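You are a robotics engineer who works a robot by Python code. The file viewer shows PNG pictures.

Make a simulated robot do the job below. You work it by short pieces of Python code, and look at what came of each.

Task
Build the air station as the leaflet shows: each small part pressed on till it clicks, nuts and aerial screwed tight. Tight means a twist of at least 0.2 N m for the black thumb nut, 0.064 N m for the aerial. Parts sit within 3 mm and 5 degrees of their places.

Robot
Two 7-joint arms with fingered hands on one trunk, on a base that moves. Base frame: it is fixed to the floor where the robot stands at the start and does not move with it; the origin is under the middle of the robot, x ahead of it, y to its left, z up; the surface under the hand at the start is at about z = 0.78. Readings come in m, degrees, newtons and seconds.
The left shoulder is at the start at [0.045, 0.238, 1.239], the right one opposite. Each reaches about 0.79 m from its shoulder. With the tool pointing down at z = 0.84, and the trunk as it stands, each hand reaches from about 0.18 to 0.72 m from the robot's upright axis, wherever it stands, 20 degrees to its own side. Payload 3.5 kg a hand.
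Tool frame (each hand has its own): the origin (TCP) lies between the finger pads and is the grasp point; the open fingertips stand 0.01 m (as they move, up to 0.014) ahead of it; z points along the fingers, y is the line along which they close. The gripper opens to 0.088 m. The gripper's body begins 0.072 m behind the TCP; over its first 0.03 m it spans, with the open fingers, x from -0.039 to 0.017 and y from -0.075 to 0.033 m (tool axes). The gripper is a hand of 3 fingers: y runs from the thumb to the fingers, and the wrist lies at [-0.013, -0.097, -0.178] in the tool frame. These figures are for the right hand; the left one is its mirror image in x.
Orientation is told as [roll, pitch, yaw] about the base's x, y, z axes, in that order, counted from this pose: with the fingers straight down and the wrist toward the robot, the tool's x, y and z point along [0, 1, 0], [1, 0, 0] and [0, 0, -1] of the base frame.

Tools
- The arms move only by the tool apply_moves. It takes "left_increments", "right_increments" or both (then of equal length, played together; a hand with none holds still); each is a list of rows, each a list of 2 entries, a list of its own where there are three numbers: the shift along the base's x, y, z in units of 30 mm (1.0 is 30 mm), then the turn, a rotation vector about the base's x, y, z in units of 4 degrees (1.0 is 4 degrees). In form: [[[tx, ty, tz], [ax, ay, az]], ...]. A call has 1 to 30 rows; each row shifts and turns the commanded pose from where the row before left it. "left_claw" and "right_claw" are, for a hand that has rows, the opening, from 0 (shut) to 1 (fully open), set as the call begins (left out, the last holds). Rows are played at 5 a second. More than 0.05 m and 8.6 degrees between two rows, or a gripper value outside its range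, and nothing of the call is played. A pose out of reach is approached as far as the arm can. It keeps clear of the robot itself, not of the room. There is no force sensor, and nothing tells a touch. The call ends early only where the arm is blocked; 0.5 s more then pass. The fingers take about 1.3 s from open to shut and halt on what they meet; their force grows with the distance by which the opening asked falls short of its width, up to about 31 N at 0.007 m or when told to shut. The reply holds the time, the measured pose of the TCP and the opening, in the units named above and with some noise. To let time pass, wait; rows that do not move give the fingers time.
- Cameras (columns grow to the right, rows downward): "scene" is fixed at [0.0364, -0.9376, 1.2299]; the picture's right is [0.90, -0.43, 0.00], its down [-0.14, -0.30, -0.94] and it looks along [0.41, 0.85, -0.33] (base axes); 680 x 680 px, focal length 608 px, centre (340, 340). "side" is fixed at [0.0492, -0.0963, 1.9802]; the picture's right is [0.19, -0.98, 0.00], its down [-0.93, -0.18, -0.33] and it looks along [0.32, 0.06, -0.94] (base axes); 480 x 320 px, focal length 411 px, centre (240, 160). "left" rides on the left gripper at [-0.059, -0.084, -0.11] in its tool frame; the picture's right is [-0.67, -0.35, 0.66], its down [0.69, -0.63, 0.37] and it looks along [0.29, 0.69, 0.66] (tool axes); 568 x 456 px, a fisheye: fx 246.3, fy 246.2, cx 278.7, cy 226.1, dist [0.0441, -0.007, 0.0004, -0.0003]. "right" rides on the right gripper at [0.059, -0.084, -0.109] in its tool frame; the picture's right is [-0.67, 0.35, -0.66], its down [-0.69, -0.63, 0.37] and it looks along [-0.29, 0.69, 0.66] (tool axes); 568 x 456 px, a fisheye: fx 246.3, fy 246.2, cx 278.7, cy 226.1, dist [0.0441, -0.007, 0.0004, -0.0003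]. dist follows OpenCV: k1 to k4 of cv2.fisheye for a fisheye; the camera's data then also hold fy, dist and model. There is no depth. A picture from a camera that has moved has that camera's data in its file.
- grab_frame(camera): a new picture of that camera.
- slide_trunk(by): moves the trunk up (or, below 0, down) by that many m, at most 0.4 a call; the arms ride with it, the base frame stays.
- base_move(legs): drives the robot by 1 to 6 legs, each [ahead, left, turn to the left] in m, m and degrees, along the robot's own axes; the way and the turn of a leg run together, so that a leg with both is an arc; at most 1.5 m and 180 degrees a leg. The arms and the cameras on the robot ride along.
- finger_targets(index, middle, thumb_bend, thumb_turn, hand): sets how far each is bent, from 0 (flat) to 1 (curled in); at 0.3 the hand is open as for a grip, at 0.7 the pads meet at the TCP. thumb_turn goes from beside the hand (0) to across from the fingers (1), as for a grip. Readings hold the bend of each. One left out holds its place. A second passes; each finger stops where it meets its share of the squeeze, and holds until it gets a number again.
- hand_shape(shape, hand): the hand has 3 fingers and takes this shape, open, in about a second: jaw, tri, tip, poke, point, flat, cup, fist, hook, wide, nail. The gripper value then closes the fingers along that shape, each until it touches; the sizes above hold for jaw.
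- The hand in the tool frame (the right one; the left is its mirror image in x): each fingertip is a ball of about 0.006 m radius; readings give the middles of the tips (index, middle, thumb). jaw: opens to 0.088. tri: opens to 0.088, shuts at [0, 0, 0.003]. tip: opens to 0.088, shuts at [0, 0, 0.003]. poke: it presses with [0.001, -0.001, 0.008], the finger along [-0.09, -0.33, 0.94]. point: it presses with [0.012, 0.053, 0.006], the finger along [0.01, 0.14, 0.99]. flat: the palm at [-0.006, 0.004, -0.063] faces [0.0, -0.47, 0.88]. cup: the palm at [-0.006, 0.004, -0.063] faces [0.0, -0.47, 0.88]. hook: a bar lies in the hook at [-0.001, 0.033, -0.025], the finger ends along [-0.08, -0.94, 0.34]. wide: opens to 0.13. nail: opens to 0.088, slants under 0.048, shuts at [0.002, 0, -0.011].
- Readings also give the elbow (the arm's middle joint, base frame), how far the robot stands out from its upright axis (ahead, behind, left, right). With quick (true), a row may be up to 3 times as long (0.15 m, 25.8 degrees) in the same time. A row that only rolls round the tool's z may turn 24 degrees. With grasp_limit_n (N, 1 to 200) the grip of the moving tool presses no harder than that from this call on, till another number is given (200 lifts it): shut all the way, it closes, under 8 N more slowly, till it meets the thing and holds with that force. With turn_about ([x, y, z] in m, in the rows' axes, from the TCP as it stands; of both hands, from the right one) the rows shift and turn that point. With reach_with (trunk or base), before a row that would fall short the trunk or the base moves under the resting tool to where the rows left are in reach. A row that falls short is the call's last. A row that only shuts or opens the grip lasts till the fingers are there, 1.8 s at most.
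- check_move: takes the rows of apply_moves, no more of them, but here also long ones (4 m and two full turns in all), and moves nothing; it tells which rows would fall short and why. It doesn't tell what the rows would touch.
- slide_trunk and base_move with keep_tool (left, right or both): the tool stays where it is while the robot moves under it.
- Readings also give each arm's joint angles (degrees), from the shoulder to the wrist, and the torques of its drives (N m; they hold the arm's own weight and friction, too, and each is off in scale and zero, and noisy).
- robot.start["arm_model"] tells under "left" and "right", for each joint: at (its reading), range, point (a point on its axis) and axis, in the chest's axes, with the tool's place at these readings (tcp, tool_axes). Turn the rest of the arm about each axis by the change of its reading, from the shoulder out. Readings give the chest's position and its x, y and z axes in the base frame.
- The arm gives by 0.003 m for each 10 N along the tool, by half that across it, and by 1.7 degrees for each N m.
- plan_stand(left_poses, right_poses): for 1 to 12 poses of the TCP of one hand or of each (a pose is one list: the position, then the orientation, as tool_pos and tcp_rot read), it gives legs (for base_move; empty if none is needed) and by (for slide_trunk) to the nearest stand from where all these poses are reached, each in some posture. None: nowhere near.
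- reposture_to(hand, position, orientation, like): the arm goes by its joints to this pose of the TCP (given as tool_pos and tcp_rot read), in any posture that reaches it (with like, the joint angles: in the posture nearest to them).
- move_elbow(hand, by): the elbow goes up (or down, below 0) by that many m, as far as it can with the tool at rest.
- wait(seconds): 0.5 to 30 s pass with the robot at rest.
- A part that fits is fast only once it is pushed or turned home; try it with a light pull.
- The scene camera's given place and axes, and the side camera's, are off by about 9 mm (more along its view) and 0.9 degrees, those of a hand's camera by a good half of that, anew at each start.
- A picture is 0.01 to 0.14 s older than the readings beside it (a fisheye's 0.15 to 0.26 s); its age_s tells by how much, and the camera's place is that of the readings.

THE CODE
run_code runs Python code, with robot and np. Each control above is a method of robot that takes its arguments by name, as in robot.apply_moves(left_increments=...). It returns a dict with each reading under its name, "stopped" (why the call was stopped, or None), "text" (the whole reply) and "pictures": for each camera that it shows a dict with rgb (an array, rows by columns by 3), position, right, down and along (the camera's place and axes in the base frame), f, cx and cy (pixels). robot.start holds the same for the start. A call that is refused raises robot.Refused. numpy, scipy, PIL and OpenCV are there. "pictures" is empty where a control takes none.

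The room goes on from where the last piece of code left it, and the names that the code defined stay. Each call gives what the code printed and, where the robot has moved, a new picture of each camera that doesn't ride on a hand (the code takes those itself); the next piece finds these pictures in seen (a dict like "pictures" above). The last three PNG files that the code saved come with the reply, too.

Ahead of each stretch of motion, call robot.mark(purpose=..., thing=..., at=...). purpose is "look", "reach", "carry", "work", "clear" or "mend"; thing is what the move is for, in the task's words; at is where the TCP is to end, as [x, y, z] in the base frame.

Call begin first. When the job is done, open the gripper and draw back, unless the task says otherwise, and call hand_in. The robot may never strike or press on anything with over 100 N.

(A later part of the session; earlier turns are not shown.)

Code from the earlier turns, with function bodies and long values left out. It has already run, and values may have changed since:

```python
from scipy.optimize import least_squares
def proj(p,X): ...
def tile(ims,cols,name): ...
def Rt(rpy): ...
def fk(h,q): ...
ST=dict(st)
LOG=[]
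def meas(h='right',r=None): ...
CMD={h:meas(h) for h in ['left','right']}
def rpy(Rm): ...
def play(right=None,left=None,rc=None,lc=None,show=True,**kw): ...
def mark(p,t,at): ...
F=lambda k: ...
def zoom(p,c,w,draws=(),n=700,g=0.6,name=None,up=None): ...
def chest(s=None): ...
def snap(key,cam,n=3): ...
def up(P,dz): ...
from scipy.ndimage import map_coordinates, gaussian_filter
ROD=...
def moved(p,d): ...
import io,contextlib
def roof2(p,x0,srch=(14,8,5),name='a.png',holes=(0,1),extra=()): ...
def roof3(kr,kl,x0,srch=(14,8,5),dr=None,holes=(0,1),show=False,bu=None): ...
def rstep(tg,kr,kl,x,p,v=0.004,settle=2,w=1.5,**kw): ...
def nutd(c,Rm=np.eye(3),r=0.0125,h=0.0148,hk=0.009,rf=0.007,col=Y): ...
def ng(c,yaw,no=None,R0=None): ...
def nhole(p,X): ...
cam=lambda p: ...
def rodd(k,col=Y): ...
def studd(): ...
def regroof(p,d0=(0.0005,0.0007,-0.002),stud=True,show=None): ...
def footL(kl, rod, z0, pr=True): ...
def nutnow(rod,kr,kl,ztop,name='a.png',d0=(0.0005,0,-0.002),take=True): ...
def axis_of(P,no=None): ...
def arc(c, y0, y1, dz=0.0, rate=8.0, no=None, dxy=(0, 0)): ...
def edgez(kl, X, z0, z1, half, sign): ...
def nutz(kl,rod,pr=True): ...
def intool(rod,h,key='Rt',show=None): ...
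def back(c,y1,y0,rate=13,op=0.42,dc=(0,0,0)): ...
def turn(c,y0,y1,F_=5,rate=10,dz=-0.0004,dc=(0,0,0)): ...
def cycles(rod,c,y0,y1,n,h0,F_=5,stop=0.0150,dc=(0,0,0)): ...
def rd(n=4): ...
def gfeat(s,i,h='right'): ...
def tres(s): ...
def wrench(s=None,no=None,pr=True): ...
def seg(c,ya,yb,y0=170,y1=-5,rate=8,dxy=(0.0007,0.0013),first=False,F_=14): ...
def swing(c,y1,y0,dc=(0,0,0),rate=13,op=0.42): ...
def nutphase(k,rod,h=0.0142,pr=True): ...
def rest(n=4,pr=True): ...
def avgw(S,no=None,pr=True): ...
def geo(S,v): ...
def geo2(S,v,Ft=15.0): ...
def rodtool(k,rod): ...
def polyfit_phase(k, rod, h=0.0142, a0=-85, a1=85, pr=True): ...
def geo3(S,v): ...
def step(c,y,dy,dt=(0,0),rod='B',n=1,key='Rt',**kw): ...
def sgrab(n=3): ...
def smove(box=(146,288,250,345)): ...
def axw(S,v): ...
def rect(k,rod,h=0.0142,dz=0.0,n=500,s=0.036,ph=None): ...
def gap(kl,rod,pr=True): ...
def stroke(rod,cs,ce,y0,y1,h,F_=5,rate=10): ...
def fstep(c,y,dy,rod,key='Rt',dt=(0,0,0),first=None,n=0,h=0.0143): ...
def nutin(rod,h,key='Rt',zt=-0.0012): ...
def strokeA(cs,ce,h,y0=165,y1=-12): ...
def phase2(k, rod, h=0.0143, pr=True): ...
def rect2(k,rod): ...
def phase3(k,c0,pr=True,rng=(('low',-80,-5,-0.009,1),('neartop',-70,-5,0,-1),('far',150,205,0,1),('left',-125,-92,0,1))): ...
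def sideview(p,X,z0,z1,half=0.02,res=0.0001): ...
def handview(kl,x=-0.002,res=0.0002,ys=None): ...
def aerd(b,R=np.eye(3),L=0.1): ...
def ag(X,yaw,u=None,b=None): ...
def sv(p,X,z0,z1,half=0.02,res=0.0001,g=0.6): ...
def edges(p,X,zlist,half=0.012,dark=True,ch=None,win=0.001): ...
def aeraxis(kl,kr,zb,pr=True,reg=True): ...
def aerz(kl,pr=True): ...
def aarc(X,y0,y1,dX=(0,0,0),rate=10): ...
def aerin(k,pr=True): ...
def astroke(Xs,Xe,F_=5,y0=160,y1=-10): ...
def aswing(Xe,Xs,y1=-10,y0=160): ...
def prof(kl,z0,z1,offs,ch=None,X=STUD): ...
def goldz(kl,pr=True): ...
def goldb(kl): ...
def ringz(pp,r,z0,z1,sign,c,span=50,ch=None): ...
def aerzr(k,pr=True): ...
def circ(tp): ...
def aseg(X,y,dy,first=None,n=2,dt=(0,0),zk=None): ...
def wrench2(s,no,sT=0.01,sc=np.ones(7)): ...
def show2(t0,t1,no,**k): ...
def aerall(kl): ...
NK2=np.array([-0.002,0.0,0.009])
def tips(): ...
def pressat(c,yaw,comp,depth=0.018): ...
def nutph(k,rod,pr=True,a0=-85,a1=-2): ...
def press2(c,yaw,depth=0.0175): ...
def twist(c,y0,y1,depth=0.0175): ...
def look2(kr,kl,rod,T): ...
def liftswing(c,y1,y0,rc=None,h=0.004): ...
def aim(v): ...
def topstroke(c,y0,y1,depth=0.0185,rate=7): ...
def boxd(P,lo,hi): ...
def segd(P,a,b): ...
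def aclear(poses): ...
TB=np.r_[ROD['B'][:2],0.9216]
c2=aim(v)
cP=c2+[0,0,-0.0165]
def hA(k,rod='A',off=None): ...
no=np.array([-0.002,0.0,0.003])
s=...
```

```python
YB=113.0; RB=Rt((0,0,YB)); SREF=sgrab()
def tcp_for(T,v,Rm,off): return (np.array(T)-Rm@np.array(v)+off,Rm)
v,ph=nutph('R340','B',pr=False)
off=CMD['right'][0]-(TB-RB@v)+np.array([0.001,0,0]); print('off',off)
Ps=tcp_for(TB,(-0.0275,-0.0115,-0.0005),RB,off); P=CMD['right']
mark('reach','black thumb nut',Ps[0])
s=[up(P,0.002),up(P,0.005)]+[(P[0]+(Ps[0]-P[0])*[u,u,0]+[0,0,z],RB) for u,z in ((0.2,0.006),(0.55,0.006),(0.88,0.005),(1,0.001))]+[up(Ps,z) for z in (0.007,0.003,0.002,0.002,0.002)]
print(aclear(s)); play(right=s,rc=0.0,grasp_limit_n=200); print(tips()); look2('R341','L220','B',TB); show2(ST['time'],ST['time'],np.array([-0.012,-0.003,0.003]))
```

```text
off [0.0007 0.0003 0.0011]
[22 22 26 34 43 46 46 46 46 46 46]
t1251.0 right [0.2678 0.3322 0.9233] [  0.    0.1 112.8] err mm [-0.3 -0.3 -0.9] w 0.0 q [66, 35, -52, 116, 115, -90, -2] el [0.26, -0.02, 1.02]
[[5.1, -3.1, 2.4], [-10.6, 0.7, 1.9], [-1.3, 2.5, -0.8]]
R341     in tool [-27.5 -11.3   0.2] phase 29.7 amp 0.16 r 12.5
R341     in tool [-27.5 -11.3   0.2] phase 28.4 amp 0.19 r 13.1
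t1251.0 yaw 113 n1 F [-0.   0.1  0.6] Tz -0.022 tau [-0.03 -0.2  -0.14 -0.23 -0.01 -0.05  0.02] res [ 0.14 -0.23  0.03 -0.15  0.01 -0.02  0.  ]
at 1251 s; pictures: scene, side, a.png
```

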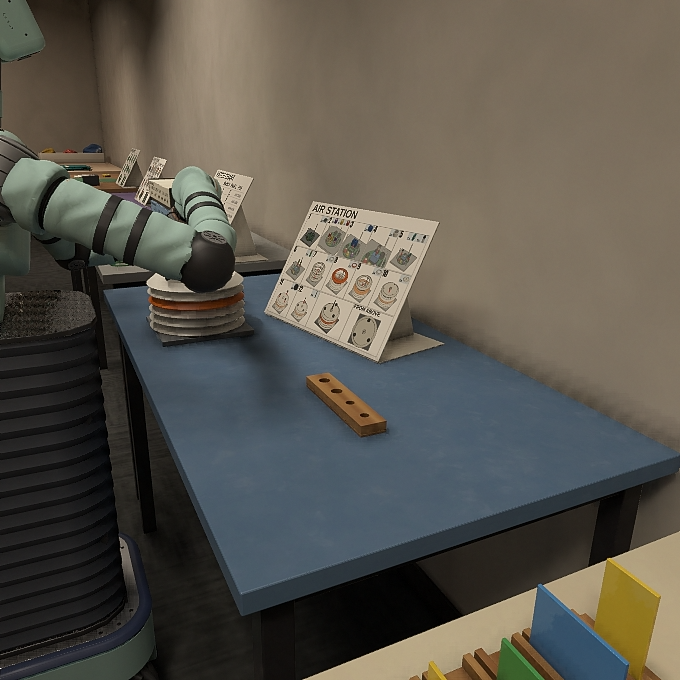

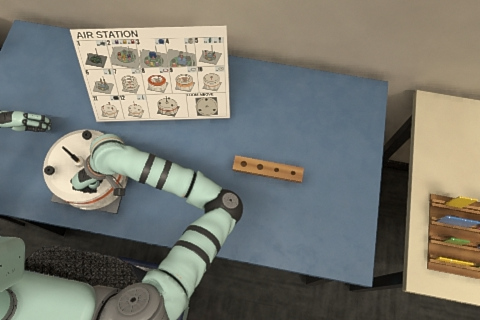

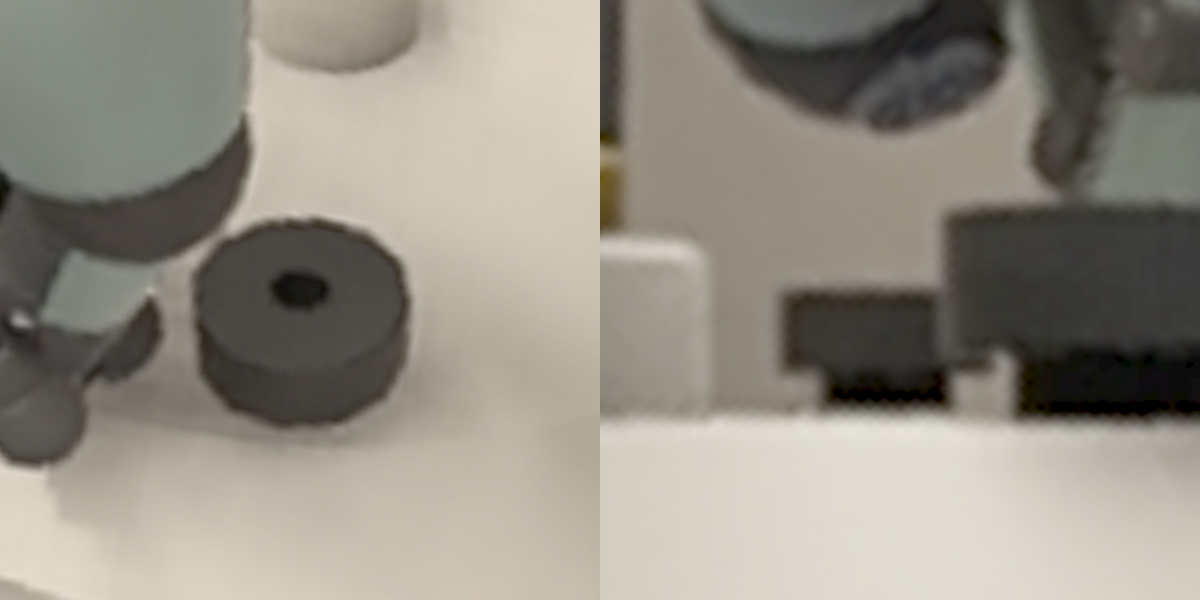

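```python
def pushread(rod,key,n=0):
    t0=ST['time']
    if n: rest(n,False)
    snap(key,'right',n=8); v,ph=nutphase(key,rod,pr=False); v2,ph2=nutph(key,rod,pr=False,a0=-50,a1=50)
    S=[s for s in LOG if s['time']>=t0-0.01]; b=np.mean([s['right_fingertips'][1] for s in S],0); Rm=Rt(ST['right_tcp_rot']); d=(b-v)[:2]; cp=d/np.linalg.norm(d)*0.0123
    W=np.mean([wrench(s,no=np.r_[v[:2]+cp,b[2]],pr=False) for s in S],0); W2=np.mean([wrench2(s,np.r_[v[:2]+cp,b[2]])[0] for s in S],0)
    for w in (W,W2):
        f=Rm.T@w[:3]; N=-f[:2]@cp/0.0123; T=cp[0]*f[1]-cp[1]*f[0]
        print('  F',f.round(1),'N %.1f Ft %.1f ratio %.2f T %.3f'%(N,T/0.0123,T/0.0123/max(N,1e-3),T),'Tz res %.2f'%w[5])
    print('  nut',(v*1000).round(1),'tips',tips(),'dist %.1f alpha %.0f'%(np.linalg.norm(d)*1000,np.degrees(np.arctan2(d[1],d[0]))),'phase %.1f %.1f'%(ph,ph2))
    return v,ph
def pushto(P0,d,dy=0.0,n=3,dz=0.0):
    P=CMD['right']; Q=P0[0]+P0[1]@np.array([-d,dy,dz]); s=[(P[0]+(Q-P[0])*u,P0[1]) for u in np.linspace(0,1,n+1)[1:]]
    return play(right=s+[s[-1]])
PB=up(CMD['right'],-0.002); mark('work','black thumb nut',PB[0]+RB@np.array([-0.004,0,0]))
r=pushto(PB,0.008,n=4); pushread('B','R342')
zoom(F('R342'),TB+RB@np.array([0.008,0,0]),0.07,n=700,g=0.55,name='a.png');
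```

```text
t1252.1 right [0.2732 0.3358 0.9216] [  0.    0.1 112.8] err mm [-2.3  0.2 -0.6] w 0.0 q [66, 34, -52, 114, 115, -90, -3] el [0.26, -0.02, 1.02]
  F [-1.6 -0.8  0.9] N 1.7 Ft 0.6 ratio 0.39 T 0.008 Tz res 0.04
  F [-1.6 -0.9  0.9] N 1.8 Ft 0.6 ratio 0.36 T 0.008 Tz res 0.05
  nut [-21.5 -11.8  -1.4] tips [[5.1, -3.1, 2.4], [-10.6, 0.7, 1.9], [-1.3, 2.5, -0.8]] dist 16.6 alpha 49 phase 26.4 27.6
at 1252 s; pictures: scene, side, a.png
```

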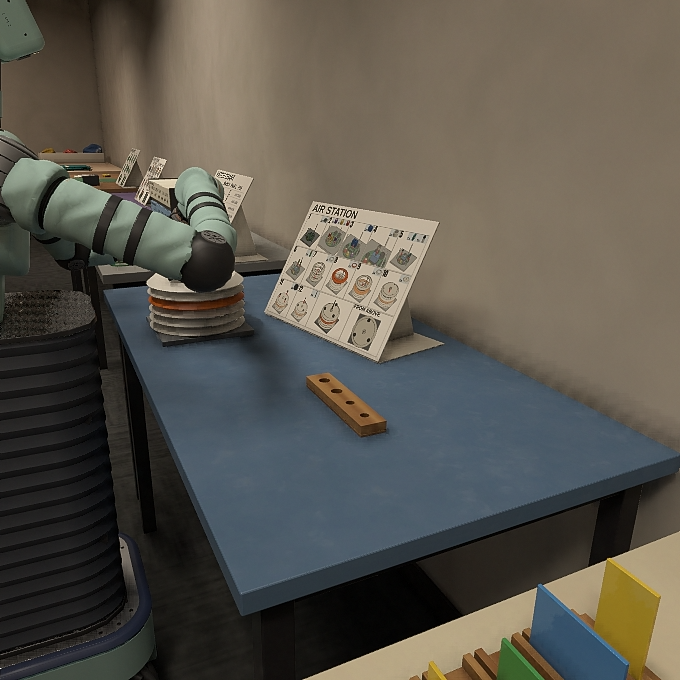

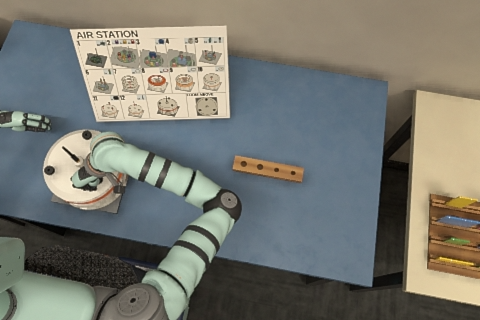

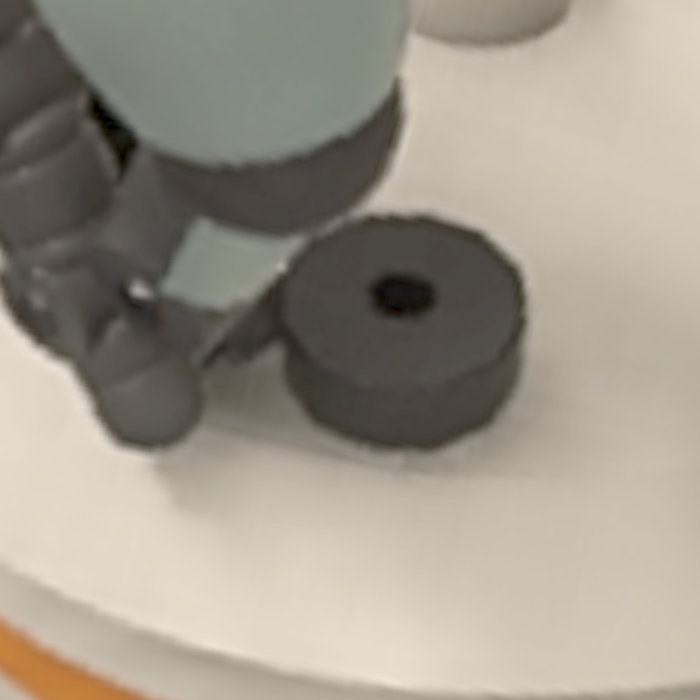

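```python
r=pushto(PB,0.015,dy=-0.002,n=3); pushread('B','R343')
zoom(F('R343'),TB+RB@np.array([0.008,0,0]),0.07,n=700,g=0.55,name='a.png');
```

```text
t1253.4 right [0.2807 0.3373 0.9213] [  0.1   0.1 112.9] err mm [-2.   0.8 -0.9] w 0.0 q [66, 34, -52, 112, 116, -90, -5] el [0.26, -0.02, 1.03]
  F [-2.7 -8.3  0.2] N 8.7 Ft 0.1 ratio 0.02 T 0.002 Tz res 0.14
  F [-2.6 -9.   0.4] N 9.3 Ft -0.2 ratio -0.02 T -0.002 Tz res 0.13
  nut [-15.1 -11.8  -1.7] tips [[4.8, -4.0, 1.7], [-10.4, 3.4, 2.7], [-0.8, 5.3, -1.0]] dist 15.9 alpha 73 phase 28.4 27.5
at 1253 s; pictures: scene, side, a.png
```

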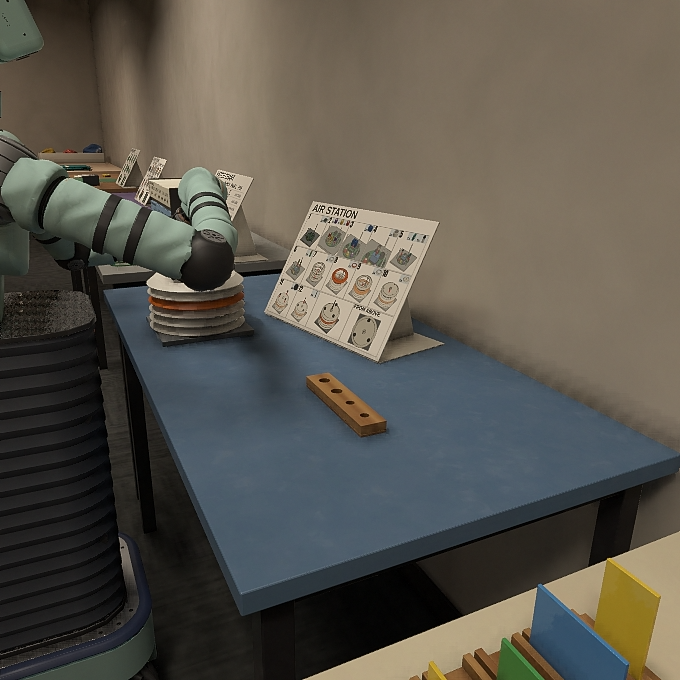

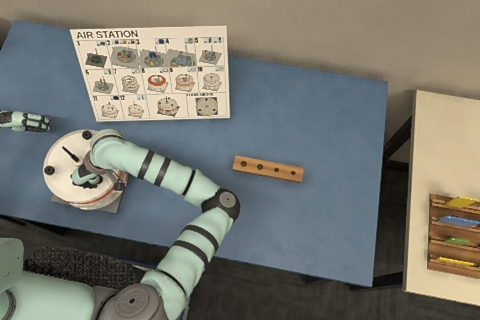

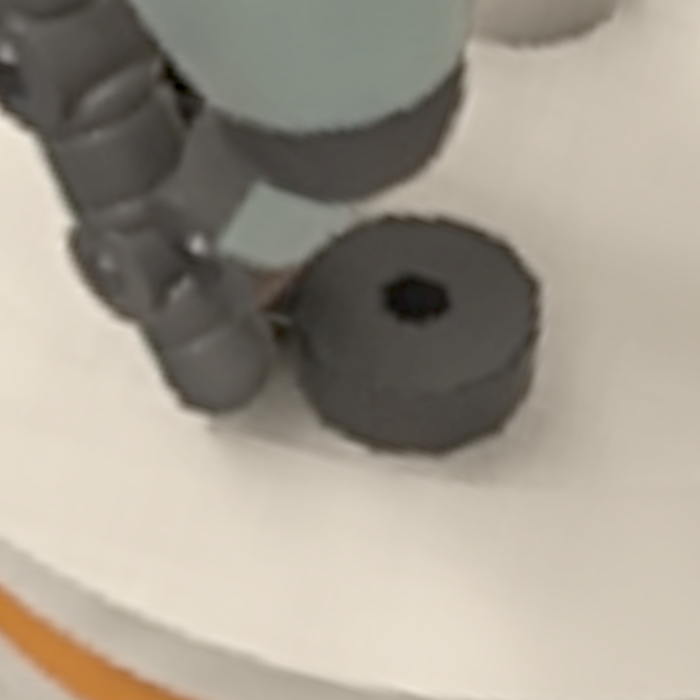

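```python
mark('work','black thumb nut',PB[0]+RB@np.array([-0.0183,-0.002,0]))
r=pushto(PB,0.0183,dy=-0.002,n=2); pushread('B','R344')
tile([rect(k,'B') for k in ('R341','R342','R343','R344')],4,'b.png')
zoom(F('R344'),TB+RB@np.array([0.008,0,0]),0.07,n=700,g=0.55,name='a.png');
```

```text
t1254.1 right [0.2829 0.3393 0.921 ] [  0.1   0.1 113. ] err mm [-2.9  1.5 -1.2] w 0.0 q [66, 34, -52, 111, 116, -90, -5] el [0.26, -0.01, 1.02]
  F [-3.7 -9.9  0.6] N 10.3 Ft 2.1 ratio 0.21 T 0.026 Tz res 0.17
  F [ -3.7 -10.4   0.8] N 10.8 Ft 2.0 ratio 0.19 T 0.025 Tz res 0.17
  nut [-12.9 -11.8  -1.5] tips [[4.8, -4.0, 1.7], [-10.4, 3.8, 3.1], [-0.9, 6.3, -1.6]] dist 15.9 alpha 81 phase 23.0 24.6
at 1254 s; pictures: scene, side, b.png, a.png
```

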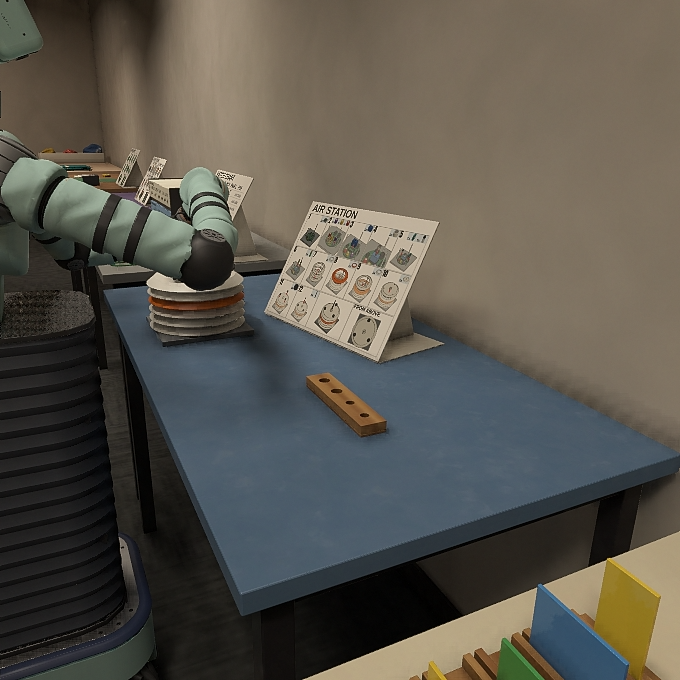

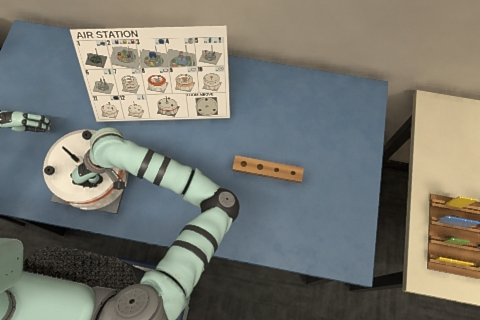

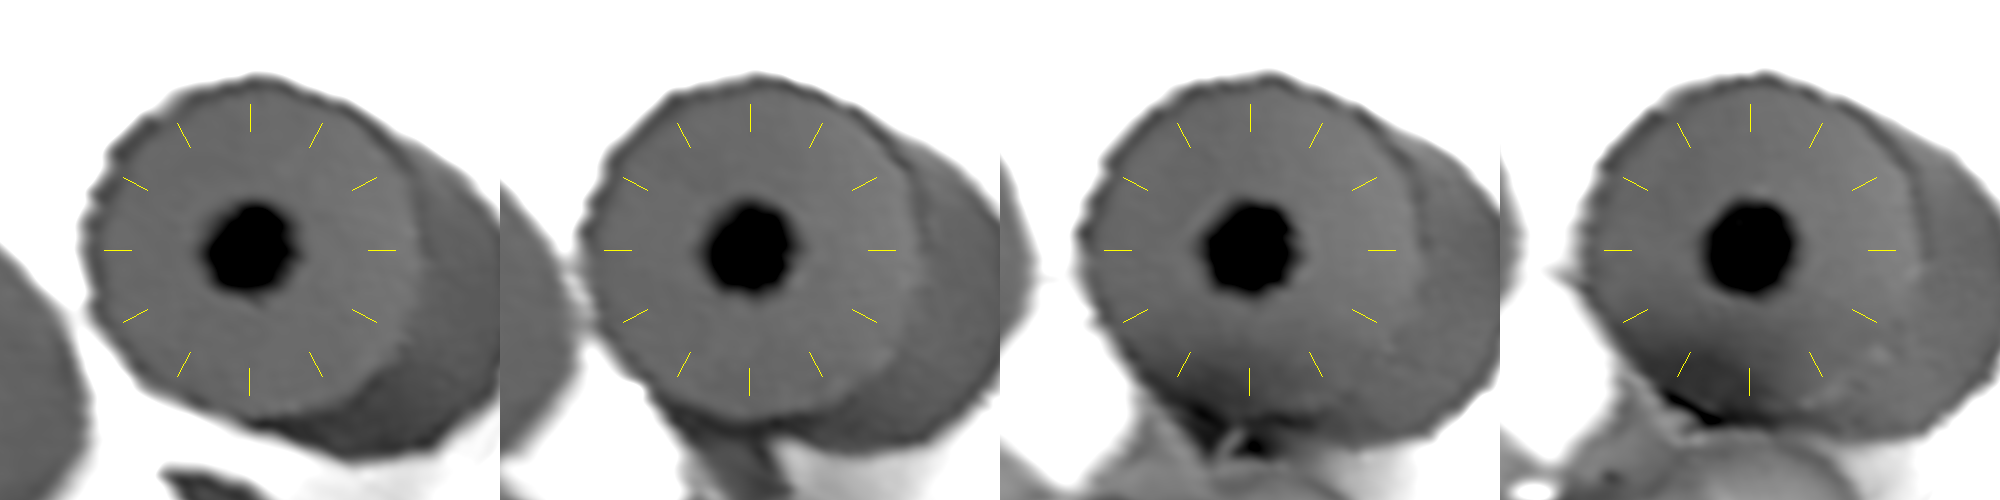

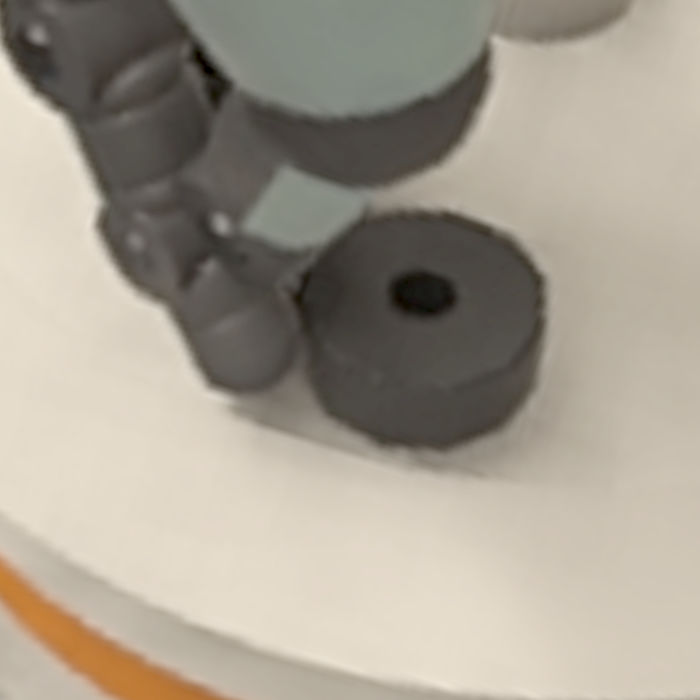

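```python
def Jat(s,no):
    c=chest(s); p,Rc,pts,axs=fk('right',s['right_joint angles']); p=p+Rc@no; Rm=Rt(s['right_tcp_rot'])
    return np.hstack([np.cross(axs,p-pts)@c[1].T@Rm,axs@c[1].T@Rm])
np.set_printoptions(linewidth=200,suppress=True)
print(Jat(ST,np.array([-0.011,0.0,0.003])).round(3))
for s in LOG[-4:]: print(s['time'],tres(s).round(2),s['right_joint angles'])
def outline(k,rod,pr=True):
    p=F(k)
    with contextlib.redirect_stdout(io.StringIO()): d=regroof(p)
    pp=moved(p,d); c=np.r_[ROD[rod][:2],0.9216]; g=pp['rgb'].astype(float).mean(2); u0=proj(pp,c-[0,0,0.0045])
    A=np.radians(np.arange(0,360,1.5)); E=np.stack([np.cos(A),np.sin(A)],1); rr=np.arange(8,45,0.05); U=u0+E[:,None]*rr[None,:,None]; V=map_coordinates(g,[U[...,1],U[...,0]],order=3)
    from scipy.spatial import ConvexHull
    def model(th):
        a=np.radians(th[3]+30*np.arange(12)); ring=np.stack([c[0]+th[0]*1e-3+th[2]*1e-3*np.cos(a),c[1]+th[1]*1e-3+th[2]*1e-3*np.sin(a)],1)
        Q=proj(pp,np.vstack([np.c_[ring,np.full(12,c[2])],np.c_[ring,np.full(12,c[2]-th[4]*1e-3)]]))-u0; eq=ConvexHull(Q).equations; den=E@eq[:,:2].T
        return np.where(den>1e-6,-eq[:,2]/np.maximum(den,1e-6),1e9).min(1)
    r0=model([0,0,12.6,0,9]); r=np.full(len(A),np.nan)
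    for i in range(len(A)):
        m=abs(rr-r0[i])<3; v=V[i][m]; x=rr[m]; lo=v[:12].mean(); hi=v[-12:].mean()
        if hi>lo+55 and lo<45:
            j=np.argmax(v>(lo+hi)/2); r[i]=x[j]
    ok=np.isfinite(r); best=None
    for ph in (0,10,20):
        o=least_squares(lambda th:np.r_[(model(th)-r)[ok],(th[4]-9)*0.5],[0,0,12.6,ph,9],loss='soft_l1',f_scale=0.2)
        if best is None or o.cost<best.cost: best=o
    if pr: print(k,'n',ok.sum(),'phase %.1f'%(best.x[3]%30),'rest',best.x[[0,1,2,4]].round(2),'rms %.2f'%np.sqrt(np.mean(best.fun**2)))
    return best.x[3]%30
from scipy.optimize import least_squares
for k in ('R336','R338','R339','R340','R341','R342','R343','R344'): outline(k,'B')
for k in ('R318','R323','R328','R331'): outline(k,'A')
for k in ('R332','R335'): outline(k,'C')
```

```text
[[-0.176  0.034 -0.307  0.337 -0.895 -0.293]
 [-0.113 -0.434  0.061  0.591 -0.041  0.806]
 [-0.206 -0.017 -0.332 -0.608 -0.679  0.412]
 [ 0.239  0.166 -0.115 -0.141 -0.418 -0.898]
 [ 0.175  0.092 -0.051 -0.51   0.808 -0.296]
 [-0.     0.157 -0.084 -0.861  0.239  0.448]
 [ 0.031  0.001 -0.001  0.002  0.601  0.799]]
1251.0 [-0.03 -0.2  -0.14 -0.23 -0.01 -0.05  0.02] [65.5, 35.0, -52.1, 115.7, 114.8, -89.8, -1.9]
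1252.1 [-0.35  0.22  0.22 -0.51 -0.41 -0.29 -0.09] [65.7, 34.4, -52.2, 114.0, 115.0, -89.9, -3.1]
1253.4 [ 1.02  2.16  0.73 -2.16 -1.25 -1.7  -0.17] [66.0, 33.9, -52.1, 112.0, 115.8, -90.1, -4.6]
1254.1 [ 0.67  3.45  0.81 -2.5  -1.63 -1.92 -0.25] [66.2, 33.6, -52.1, 111.1, 116.1, -90.2, -5.2]
R336 n 117 phase 28.3 rest [ 0.9  -0.88 12.9   9.12] rms 0.26
R338 n 106 phase 28.7 rest [ 0.66 -0.29 12.91  9.73] rms 0.14
R339 n 114 phase 27.2 rest [ 0.82  0.4  13.   10.83] rms 0.34
R340 n 88 phase 24.5 rest [ 0.15  0.03 13.13  9.97] rms 0.40
R341 n 175 phase 25.3 rest [ 0.74 -0.32 12.95 10.01] rms 0.14
R342 n 136 phase 27.4 rest [ 0.4  -0.46 13.14  9.45] rms 0.27
R343 n 180 phase 24.0 rest [ 0.64 -0.23 12.99  9.94] rms 0.21
R344 n 159 phase 25.0 rest [ 0.6  -0.29 13.02  9.83] rms 0.29
R318 n 170 phase 25.3 rest [ 0.26  0.03 13.04 10.06] rms 0.12
R323 n 112 phase 14.3 rest [-0.05 -0.12 13.16  9.6 ] rms 0.16
R328 n 124 phase 3.1 rest [ 0.26  0.08 12.98  9.86] rms 0.19
R331 n 147 phase 29.7 rest [ 0.23  0.02 12.96 10.12] rms 0.12
R332 n 137 phase 27.4 rest [ 0.53  0.57 12.88 10.17] rms 0.16
R335 n 155 phase 26.0 rest [ 0.65  0.3  12.87 10.14] rms 0.15
at 1254 s; pictures: none, as the robot has not moved
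```

```python
P=CMD['right']; off=np.array([0.001,0.0003,0.0015])
Pg=tcp_for(TB,(-0.002,0.0,-0.002),RB,off); mark('reach','black thumb nut',Pg[0])
b=P[0]+RB@np.array([0.004,0.005,0])
s=[(P[0]+(b-P[0])*0.6+[0,0,0.001],RB),(b+[0,0,0.006],RB),(b+[0,0,0.013],RB),(b+[0,0,0.016],RB)]
play(right=s,show=False); a=s[-1][0]
s=[(a+(Pg[0]-a)*[u,u,0]+[0,0,z],RB) for u,z in ((0.3,0),(0.7,0),(1,-0.001),(1,-0.003))]+[up(Pg,z) for z in (0.009,0.004,0.001,0.001,0.001)]
print(aclear(s)); play(right=s,rc=0.40); print(tips()); snap('R345','right',n=8); v,ph=nutphase('R345','B'); outline('R345','B'); show2(ST['time'],ST['time'],np.array([-0.002,0,0.003]))
zoom(F('R345'),TB,0.08,n=700,g=0.55,name='a.png');
```

```text
[28 25 23 23 23 23 23 23 23]
t1257.9 right [0.2963 0.3323 0.9214] [  0.1   0.2 112.8] err mm [-0.2  0.4 -0.7] w 0.0333 q [66, 34, -51, 109, 117, -92, -7] el [0.26, -0.02, 1.02]
[[5.7, 23.9, 3.6], [-9.5, 24.2, 2.3], [-0.1, -23.4, 3.0]]
    in tool [-2.1  0.8 -2.4] phase 29.1 amp 0.19
R345 n 113 phase 23.8 rest [ 0.84 -0.14 13.01 10.  ] rms 0.12
t1257.9 yaw 113 n1 F [-0.   0.1  0.1] Tz -0.026 tau [ 0.38 -0.59  0.01  0.19 -0.04 -0.05  0.03] res [ 0.41 -0.57  0.03  0.22 -0.04 -0.06  0.01]
at 1258 s; pictures: scene, side, a.png
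```

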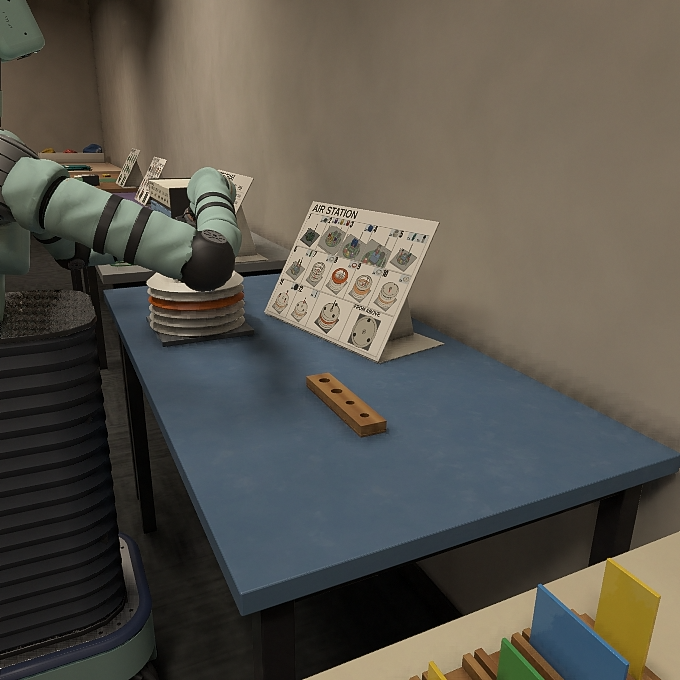

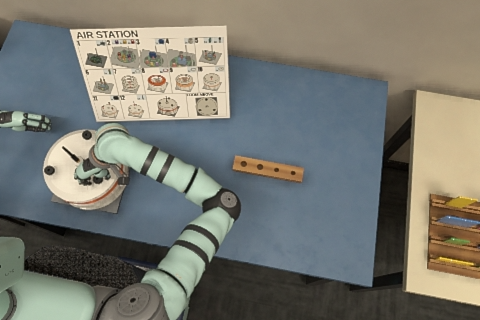

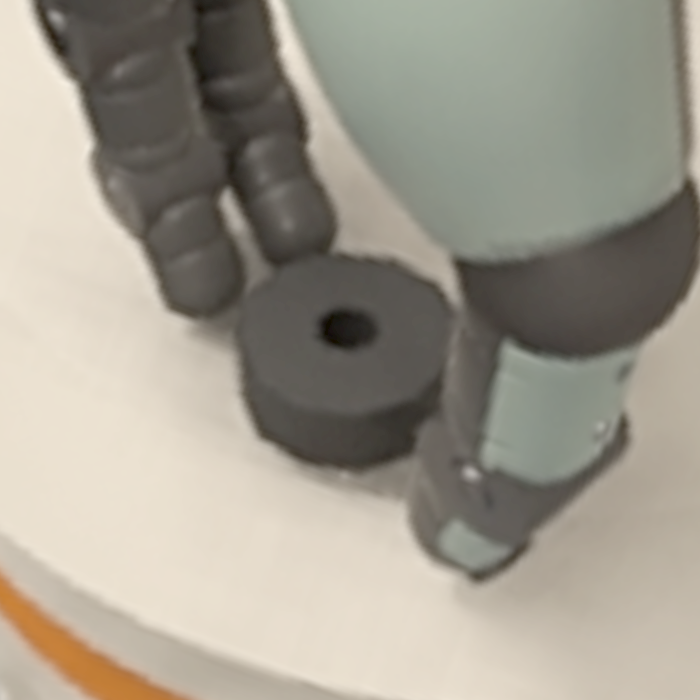

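```python
NR=np.array([-0.002,0,0.003])
G=(CMD['right'][0]+RB@np.array([-0.0008,0.0005,0]),RB); mark('work','black thumb nut',G[0])
play(right=[G]*5,rc=0.0,grasp_limit_n=200,show=False)
def rd(key='Rt'):
    snap(key,'right',n=4); v,ph=nutphase(key,'B',pr=False); w=wrench2(LOG[-1],NR)[0]; Rm=Rt(ST['right_tcp_rot'])
    print('t%.1f'%ST['time'],'F',(Rm.T@w[:3]).round(1),'Tz %.2f t7 %.2f'%(w[5],tres(LOG[-1])[6]),'nut',(v*1000).round(1),'err',((meas()[0]-CMD['right'][0])*1000).round(1),tips(),'ph %.1f'%ph); return v,Rm.T@w[:3]
v0,f=rd()
for z in (0.004,0.007,0.010,0.013):
    P=CMD['right']; Q=up(G,z); r=play(right=[((P[0]+Q[0])/2,RB),Q,Q],show=False); v,f=rd()
    if r.get('stopped') or v[2]-v0[2]>0.0028 or f[2]<-21: break
zoom(F('Rt'),TB,0.08,n=700,g=0.55,name='a.png');
```

```text
t1259.8 F [-1.8 -1.  -0.8] Tz 0.04 t7 -0.09 nut [-2.1 -0.9 -1.8] err [-1.7  0.3 -1.9] [[5.7, 12.1, 3.0], [-9.3, 12.4, 1.6], [0.8, -17.1, 2.3]] ph 23.7
t1260.5 F [-2.4  1.2 -7. ] Tz 0.04 t7 -0.06 nut [-1.1 -0.6 -0.9] err [-0.4  0.7 -4.3] [[6.6, 13.6, 3.7], [-9.7, 11.8, 2.4], [0.8, -17.1, 2.3]] ph 28.3
t1261.2 F [ -3.    2.9 -11.6] Tz -0.02 t7 0.01 nut [-0.9 -0.6  0.2] err [-0.1  1.  -6.7] [[6.6, 13.6, 3.7], [-9.7, 11.8, 2.4], [0.8, -17.1, 2.3]] ph 27.2
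t1262.3 F [ 0.  -0.2  0.3] Tz -0.05 t7 0.04 nut [-2.2 -1.4  9.2] err [-0.4  1.2  0.5] [[4.0, 0.1, 0.1], [-8.4, 5.3, 1.1], [-2.1, 2.2, -4.2]] ph 21.3
at 1262 s; pictures: scene, side, a.png
```

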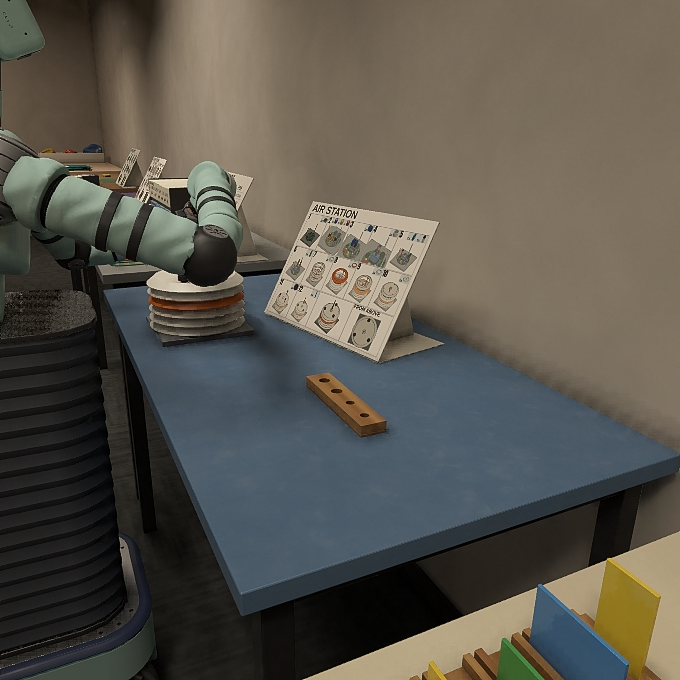

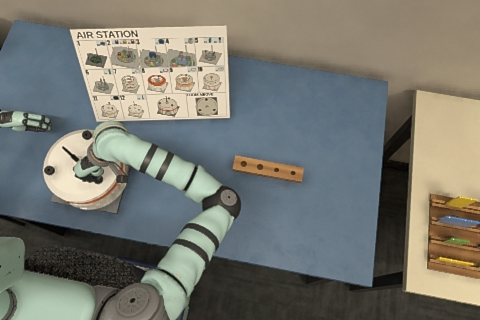

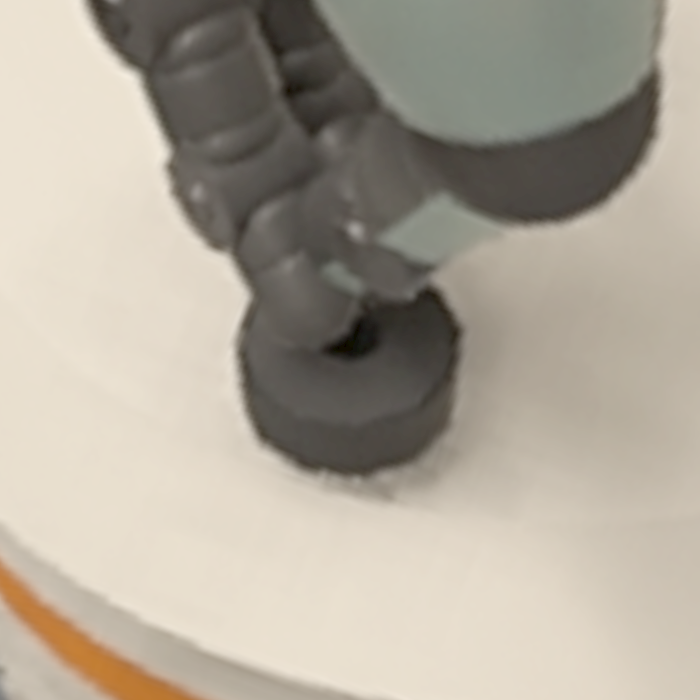

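```python
G=(G[0]+RB@np.array([0,-0.0008,0])+[0,0,-0.0003],RB); mark('reach','black thumb nut',G[0])
play(right=[up(G,z) for z in (0.012,0.013,0.013,0.013,0.010,0.006,0.002,0.0)],rc=0.36,show=False); print(tips())
mark('work','black thumb nut',G[0]); play(right=[G]*4,rc=0.0,grasp_limit_n=200,show=False); v0,f=rd()
for d in (0.004,0.008):
    P=CMD['right']; Q=(G[0]+RB@np.array([0,-d,0]),RB); r=play(right=[((P[0]+Q[0])/2,RB),Q,Q],show=False); v,f=rd()
    if r.get('stopped') or v[1]-v0[1]>0.005 or f[1]<-22: break
zoom(F('Rt'),TB,0.08,n=700,g=0.55,name='a.png')
```

```text
[[5.4, 21.8, 3.9], [-9.4, 21.3, 3.3], [-0.1, -23.6, 2.3]]
t1265.8 F [-4.8 -0.8 -0.9] Tz -0.04 t7 -0.12 nut [-3.7  1.  -1.9] err [-2.6 -1.2 -0.8] [[6.1, 13.1, 3.0], [-8.0, 15.2, 3.5], [0.8, -14.5, 1.7]] ph 28.6
t1266.5 F [-4.6 -5.6 -1.7] Tz -0.00 t7 -0.17 nut [-3.3  1.  -1.9] err [-3.9  2.1 -0.6] [[6.6, 13.2, 3.3], [-8.0, 15.2, 3.5], [0.8, -14.5, 1.7]] ph 25.6
t1267.2 F [ -0.7 -14.8  -1.8] Tz 0.11 t7 -0.20 nut [-3.1  2.6 -1.7] err [-4.4  3.8 -0.7] [[7.0, 14.4, 4.3], [-7.8, 17.3, 3.7], [1.0, -13.6, 0.5]] ph 29.3
at 1267 s; pictures: scene, side, a.png
```

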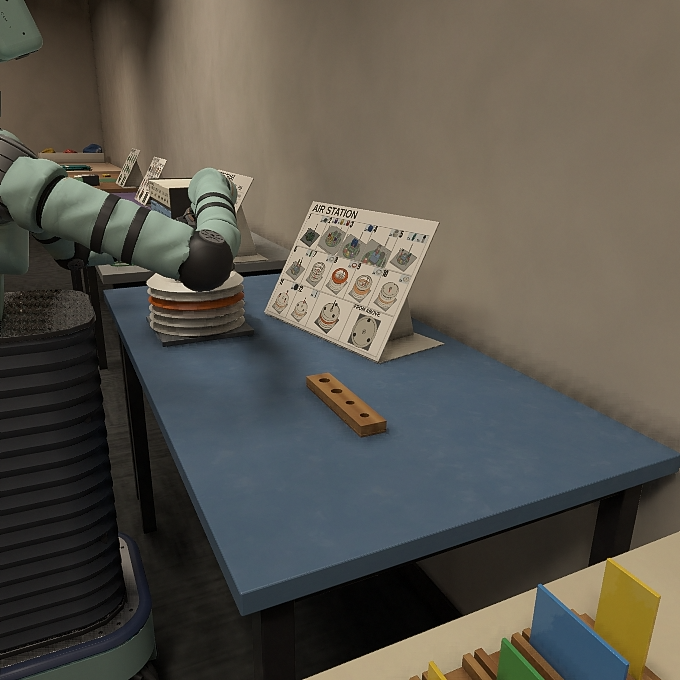

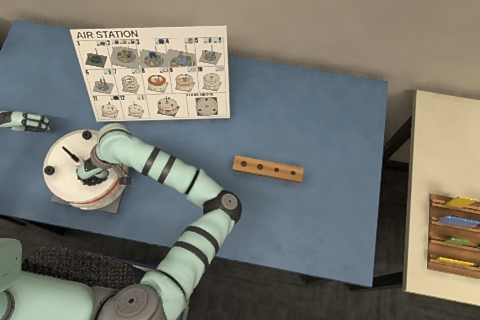

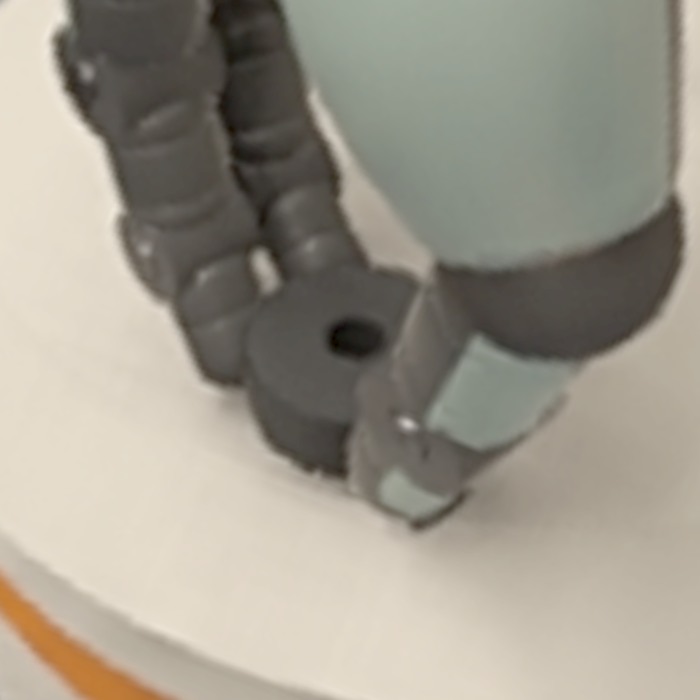

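```python
smove()
for d in (0.012,):
    P=CMD['right']; Q=(G[0]+RB@np.array([-0.001,-d,0]),RB); r=play(right=[((P[0]+Q[0])/2,RB),Q,Q],show=False); v,f=rd()
print(tres(LOG[-1]).round(2),ST['right_bend']); smove(); zoom(F('Rt'),TB,0.08,n=700,g=0.55,name='a.png');
```

```text
station shift in scene picture, mm [-0.04 -0.01]
t1268.2 F [ -1.3 -19.7  -2.2] Tz 0.09 t7 -0.23 nut [-3.5  4.6 -1.3] err [-6.6  6.6  0.4] [[7.2, 17.0, 4.6], [-10.2, 18.4, 4.0], [0.9, -10.9, 0.8]] ph 24.1
[ 1.35  5.86  1.83 -3.59 -2.05 -3.25 -0.23] [0.59, 0.58, 0.63, 1.0]
   station shift in scene picture, mm [-0.05 -0.01]
at 1268 s; pictures: scene, side, a.png
```

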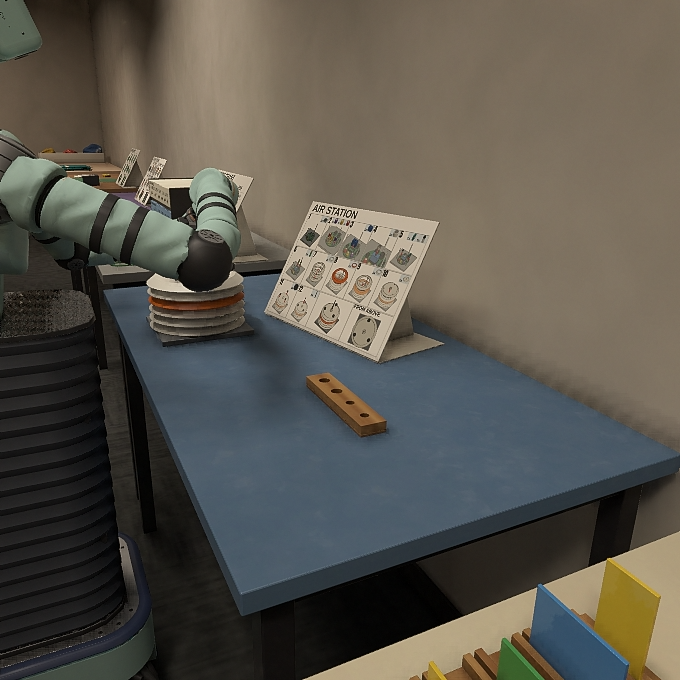

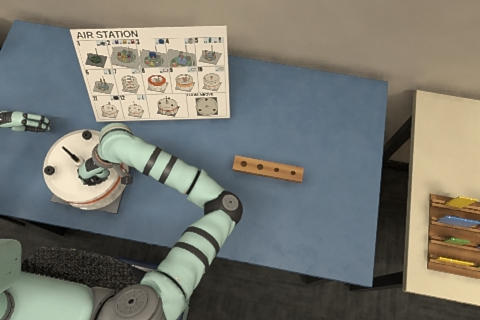

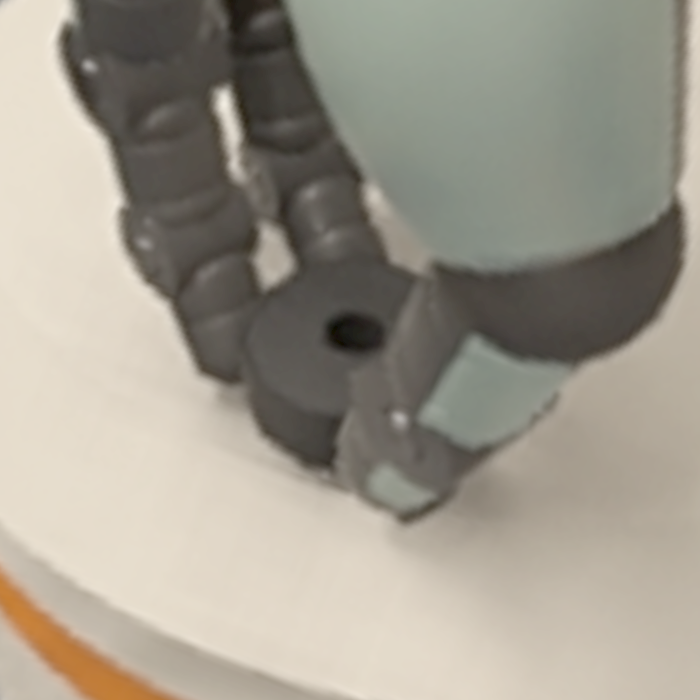

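```python
def vpose(C,v,yaw): Rm=Rt((0,0,yaw)); return (C-Rm@np.array(v),Rm)
def vmove(C,v1,y1,n=3,settle=1,**kw):
    P=CMD['right']; y0=rpy(P[1])[2]; y0+=360*round((y1-y0)/360); v0=P[1].T@(C-P[0]); w=np.ones(n); w[0]=0.7; w[-1]=0.6; f=np.cumsum(w)/w.sum()
    s=[vpose(C,v0+(np.array(v1)-v0)*u,y0+(y1-y0)*u) for u in f]; return play(right=s+[s[-1]]*settle,show=False,**kw)
CB=G[0]+RB@np.array([-0.0015,0.0013,-0.0018]); print(CB, CMD['right'][1].T@(CB-CMD['right'][0]))
def rd(key='Rt',rod='B'):
    snap(key,'right',n=8); v,ph=nutphase(key,rod,pr=False); w=wrench2(LOG[-1],np.r_[v[:2],0.003])[0]; Rm=Rt(ST['right_tcp_rot'])
    try: o=outline(key,rod,pr=False)
    except Exception: o=np.nan
    print('t%.1f yaw %.1f'%(ST['time'],ST['right_tcp_rot'][2]),'F',(Rm.T@w[:3]).round(1),'Tz %.2f t7 %.2f'%(w[5],tres(LOG[-1])[6]),'nut',(v*1000).round(1),'err',(Rm.T@(meas()[0]-CMD['right'][0])*1000).round(1),tips(),'ph %.1f outline %.1f'%(ph,o)); return v,Rm.T@w[:3]
rd('R346'); mark('work','black thumb nut',vpose(CB,(-0.002,0.005,-0.0018),101)[0])
r=vmove(CB,(0.0035,0.0145,-0.0022),101); v,f=rd('R347')
tile([zoom(F(k),TB,0.06,n=600,g=0.55,up=np.array([1,0,0.]))['im'] for k in ('R346','R347')],2,'a.png')
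```

```text
[0.2982 0.3337 0.9236] [-0.0005  0.0133 -0.0018]
t1268.2 yaw 113.1 F [ -1.3 -19.7  -2.2] Tz 0.12 t7 -0.23 nut [-3.5  4.6 -1.3] err [ 3.5  8.6 -0.3] [[7.2, 17.0, 4.6], [-10.2, 18.4, 4.0], [0.9, -10.9, 0.8]] ph 24.0 outline 25.9
t1269.1 yaw 101.7 F [ -9.2 -17.8  -1.5] Tz -0.01 t7 -0.31 nut [-3.7  7.  -1.3] err [6.2 4.9 1.2] [[7.4, 16.5, 4.4], [-10.9, 20.0, 4.2], [-0.8, -8.9, 0.9]] ph 27.5 outline 23.0
at 1269 s; pictures: scene, side, a.png
```

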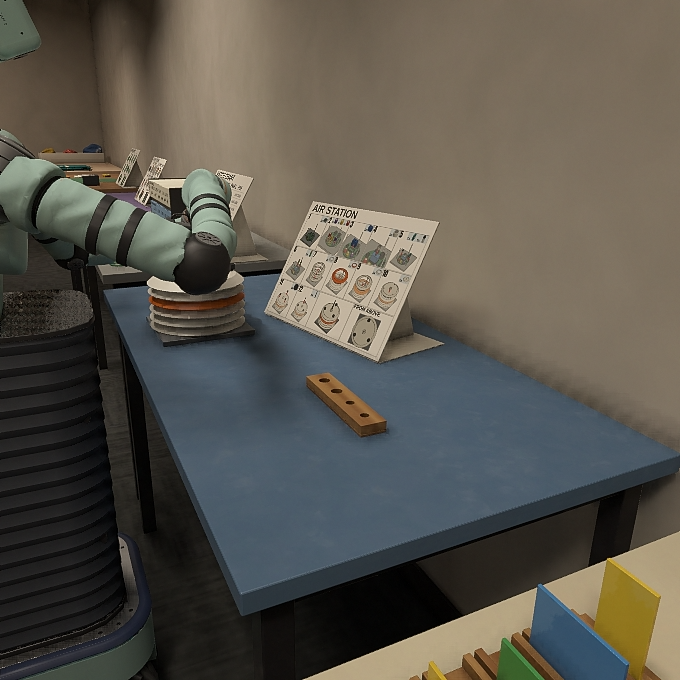

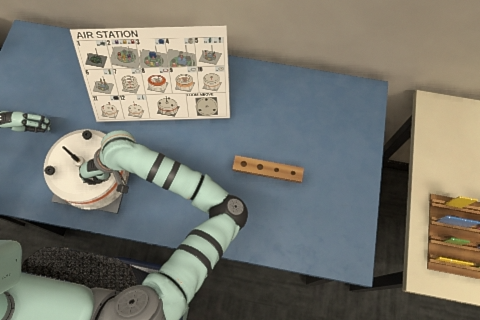

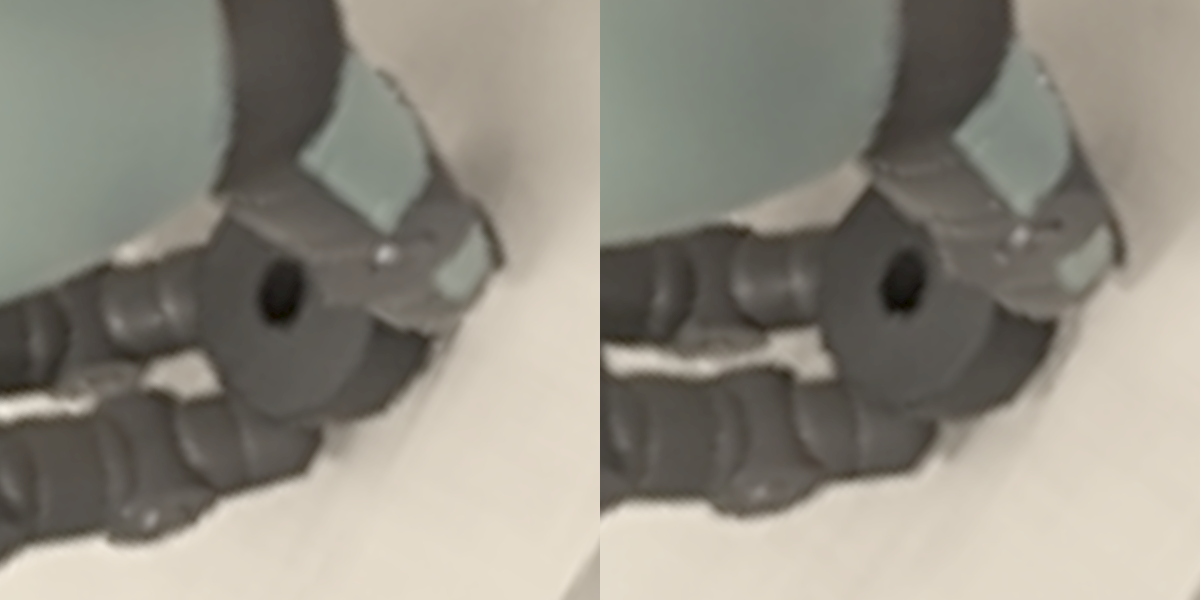

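```python
mark('work','black thumb nut',vpose(CB,(-0.001,0.007,-0.0018),88)[0])
r=vmove(CB,(0.0095,0.0155,-0.0026),88,n=4); v,f=rd('R348'); smove(); print(tres(LOG[-1]).round(2))
tile([zoom(F(k),TB,0.06,n=600,g=0.55,up=np.array([1,0,0.]))['im'] for k in ('R347','R348')],2,'a.png')
```

```text
t1270.1 yaw 89.0 F [-13.7 -12.5   0.7] Tz -0.11 t7 -0.32 nut [-4.9  7.1 -1.4] err [8.3 3.  0.4] [[8.3, 15.6, 4.2], [-10.6, 21.3, 4.5], [-3.9, -8.6, 0.1]] ph 20.6 outline 20.5
   station shift in scene picture, mm [3.5  0.26]
[ 1.29  5.77  2.43 -4.97 -3.12 -3.08 -0.32]
at 1270 s; pictures: scene, side, a.png
```

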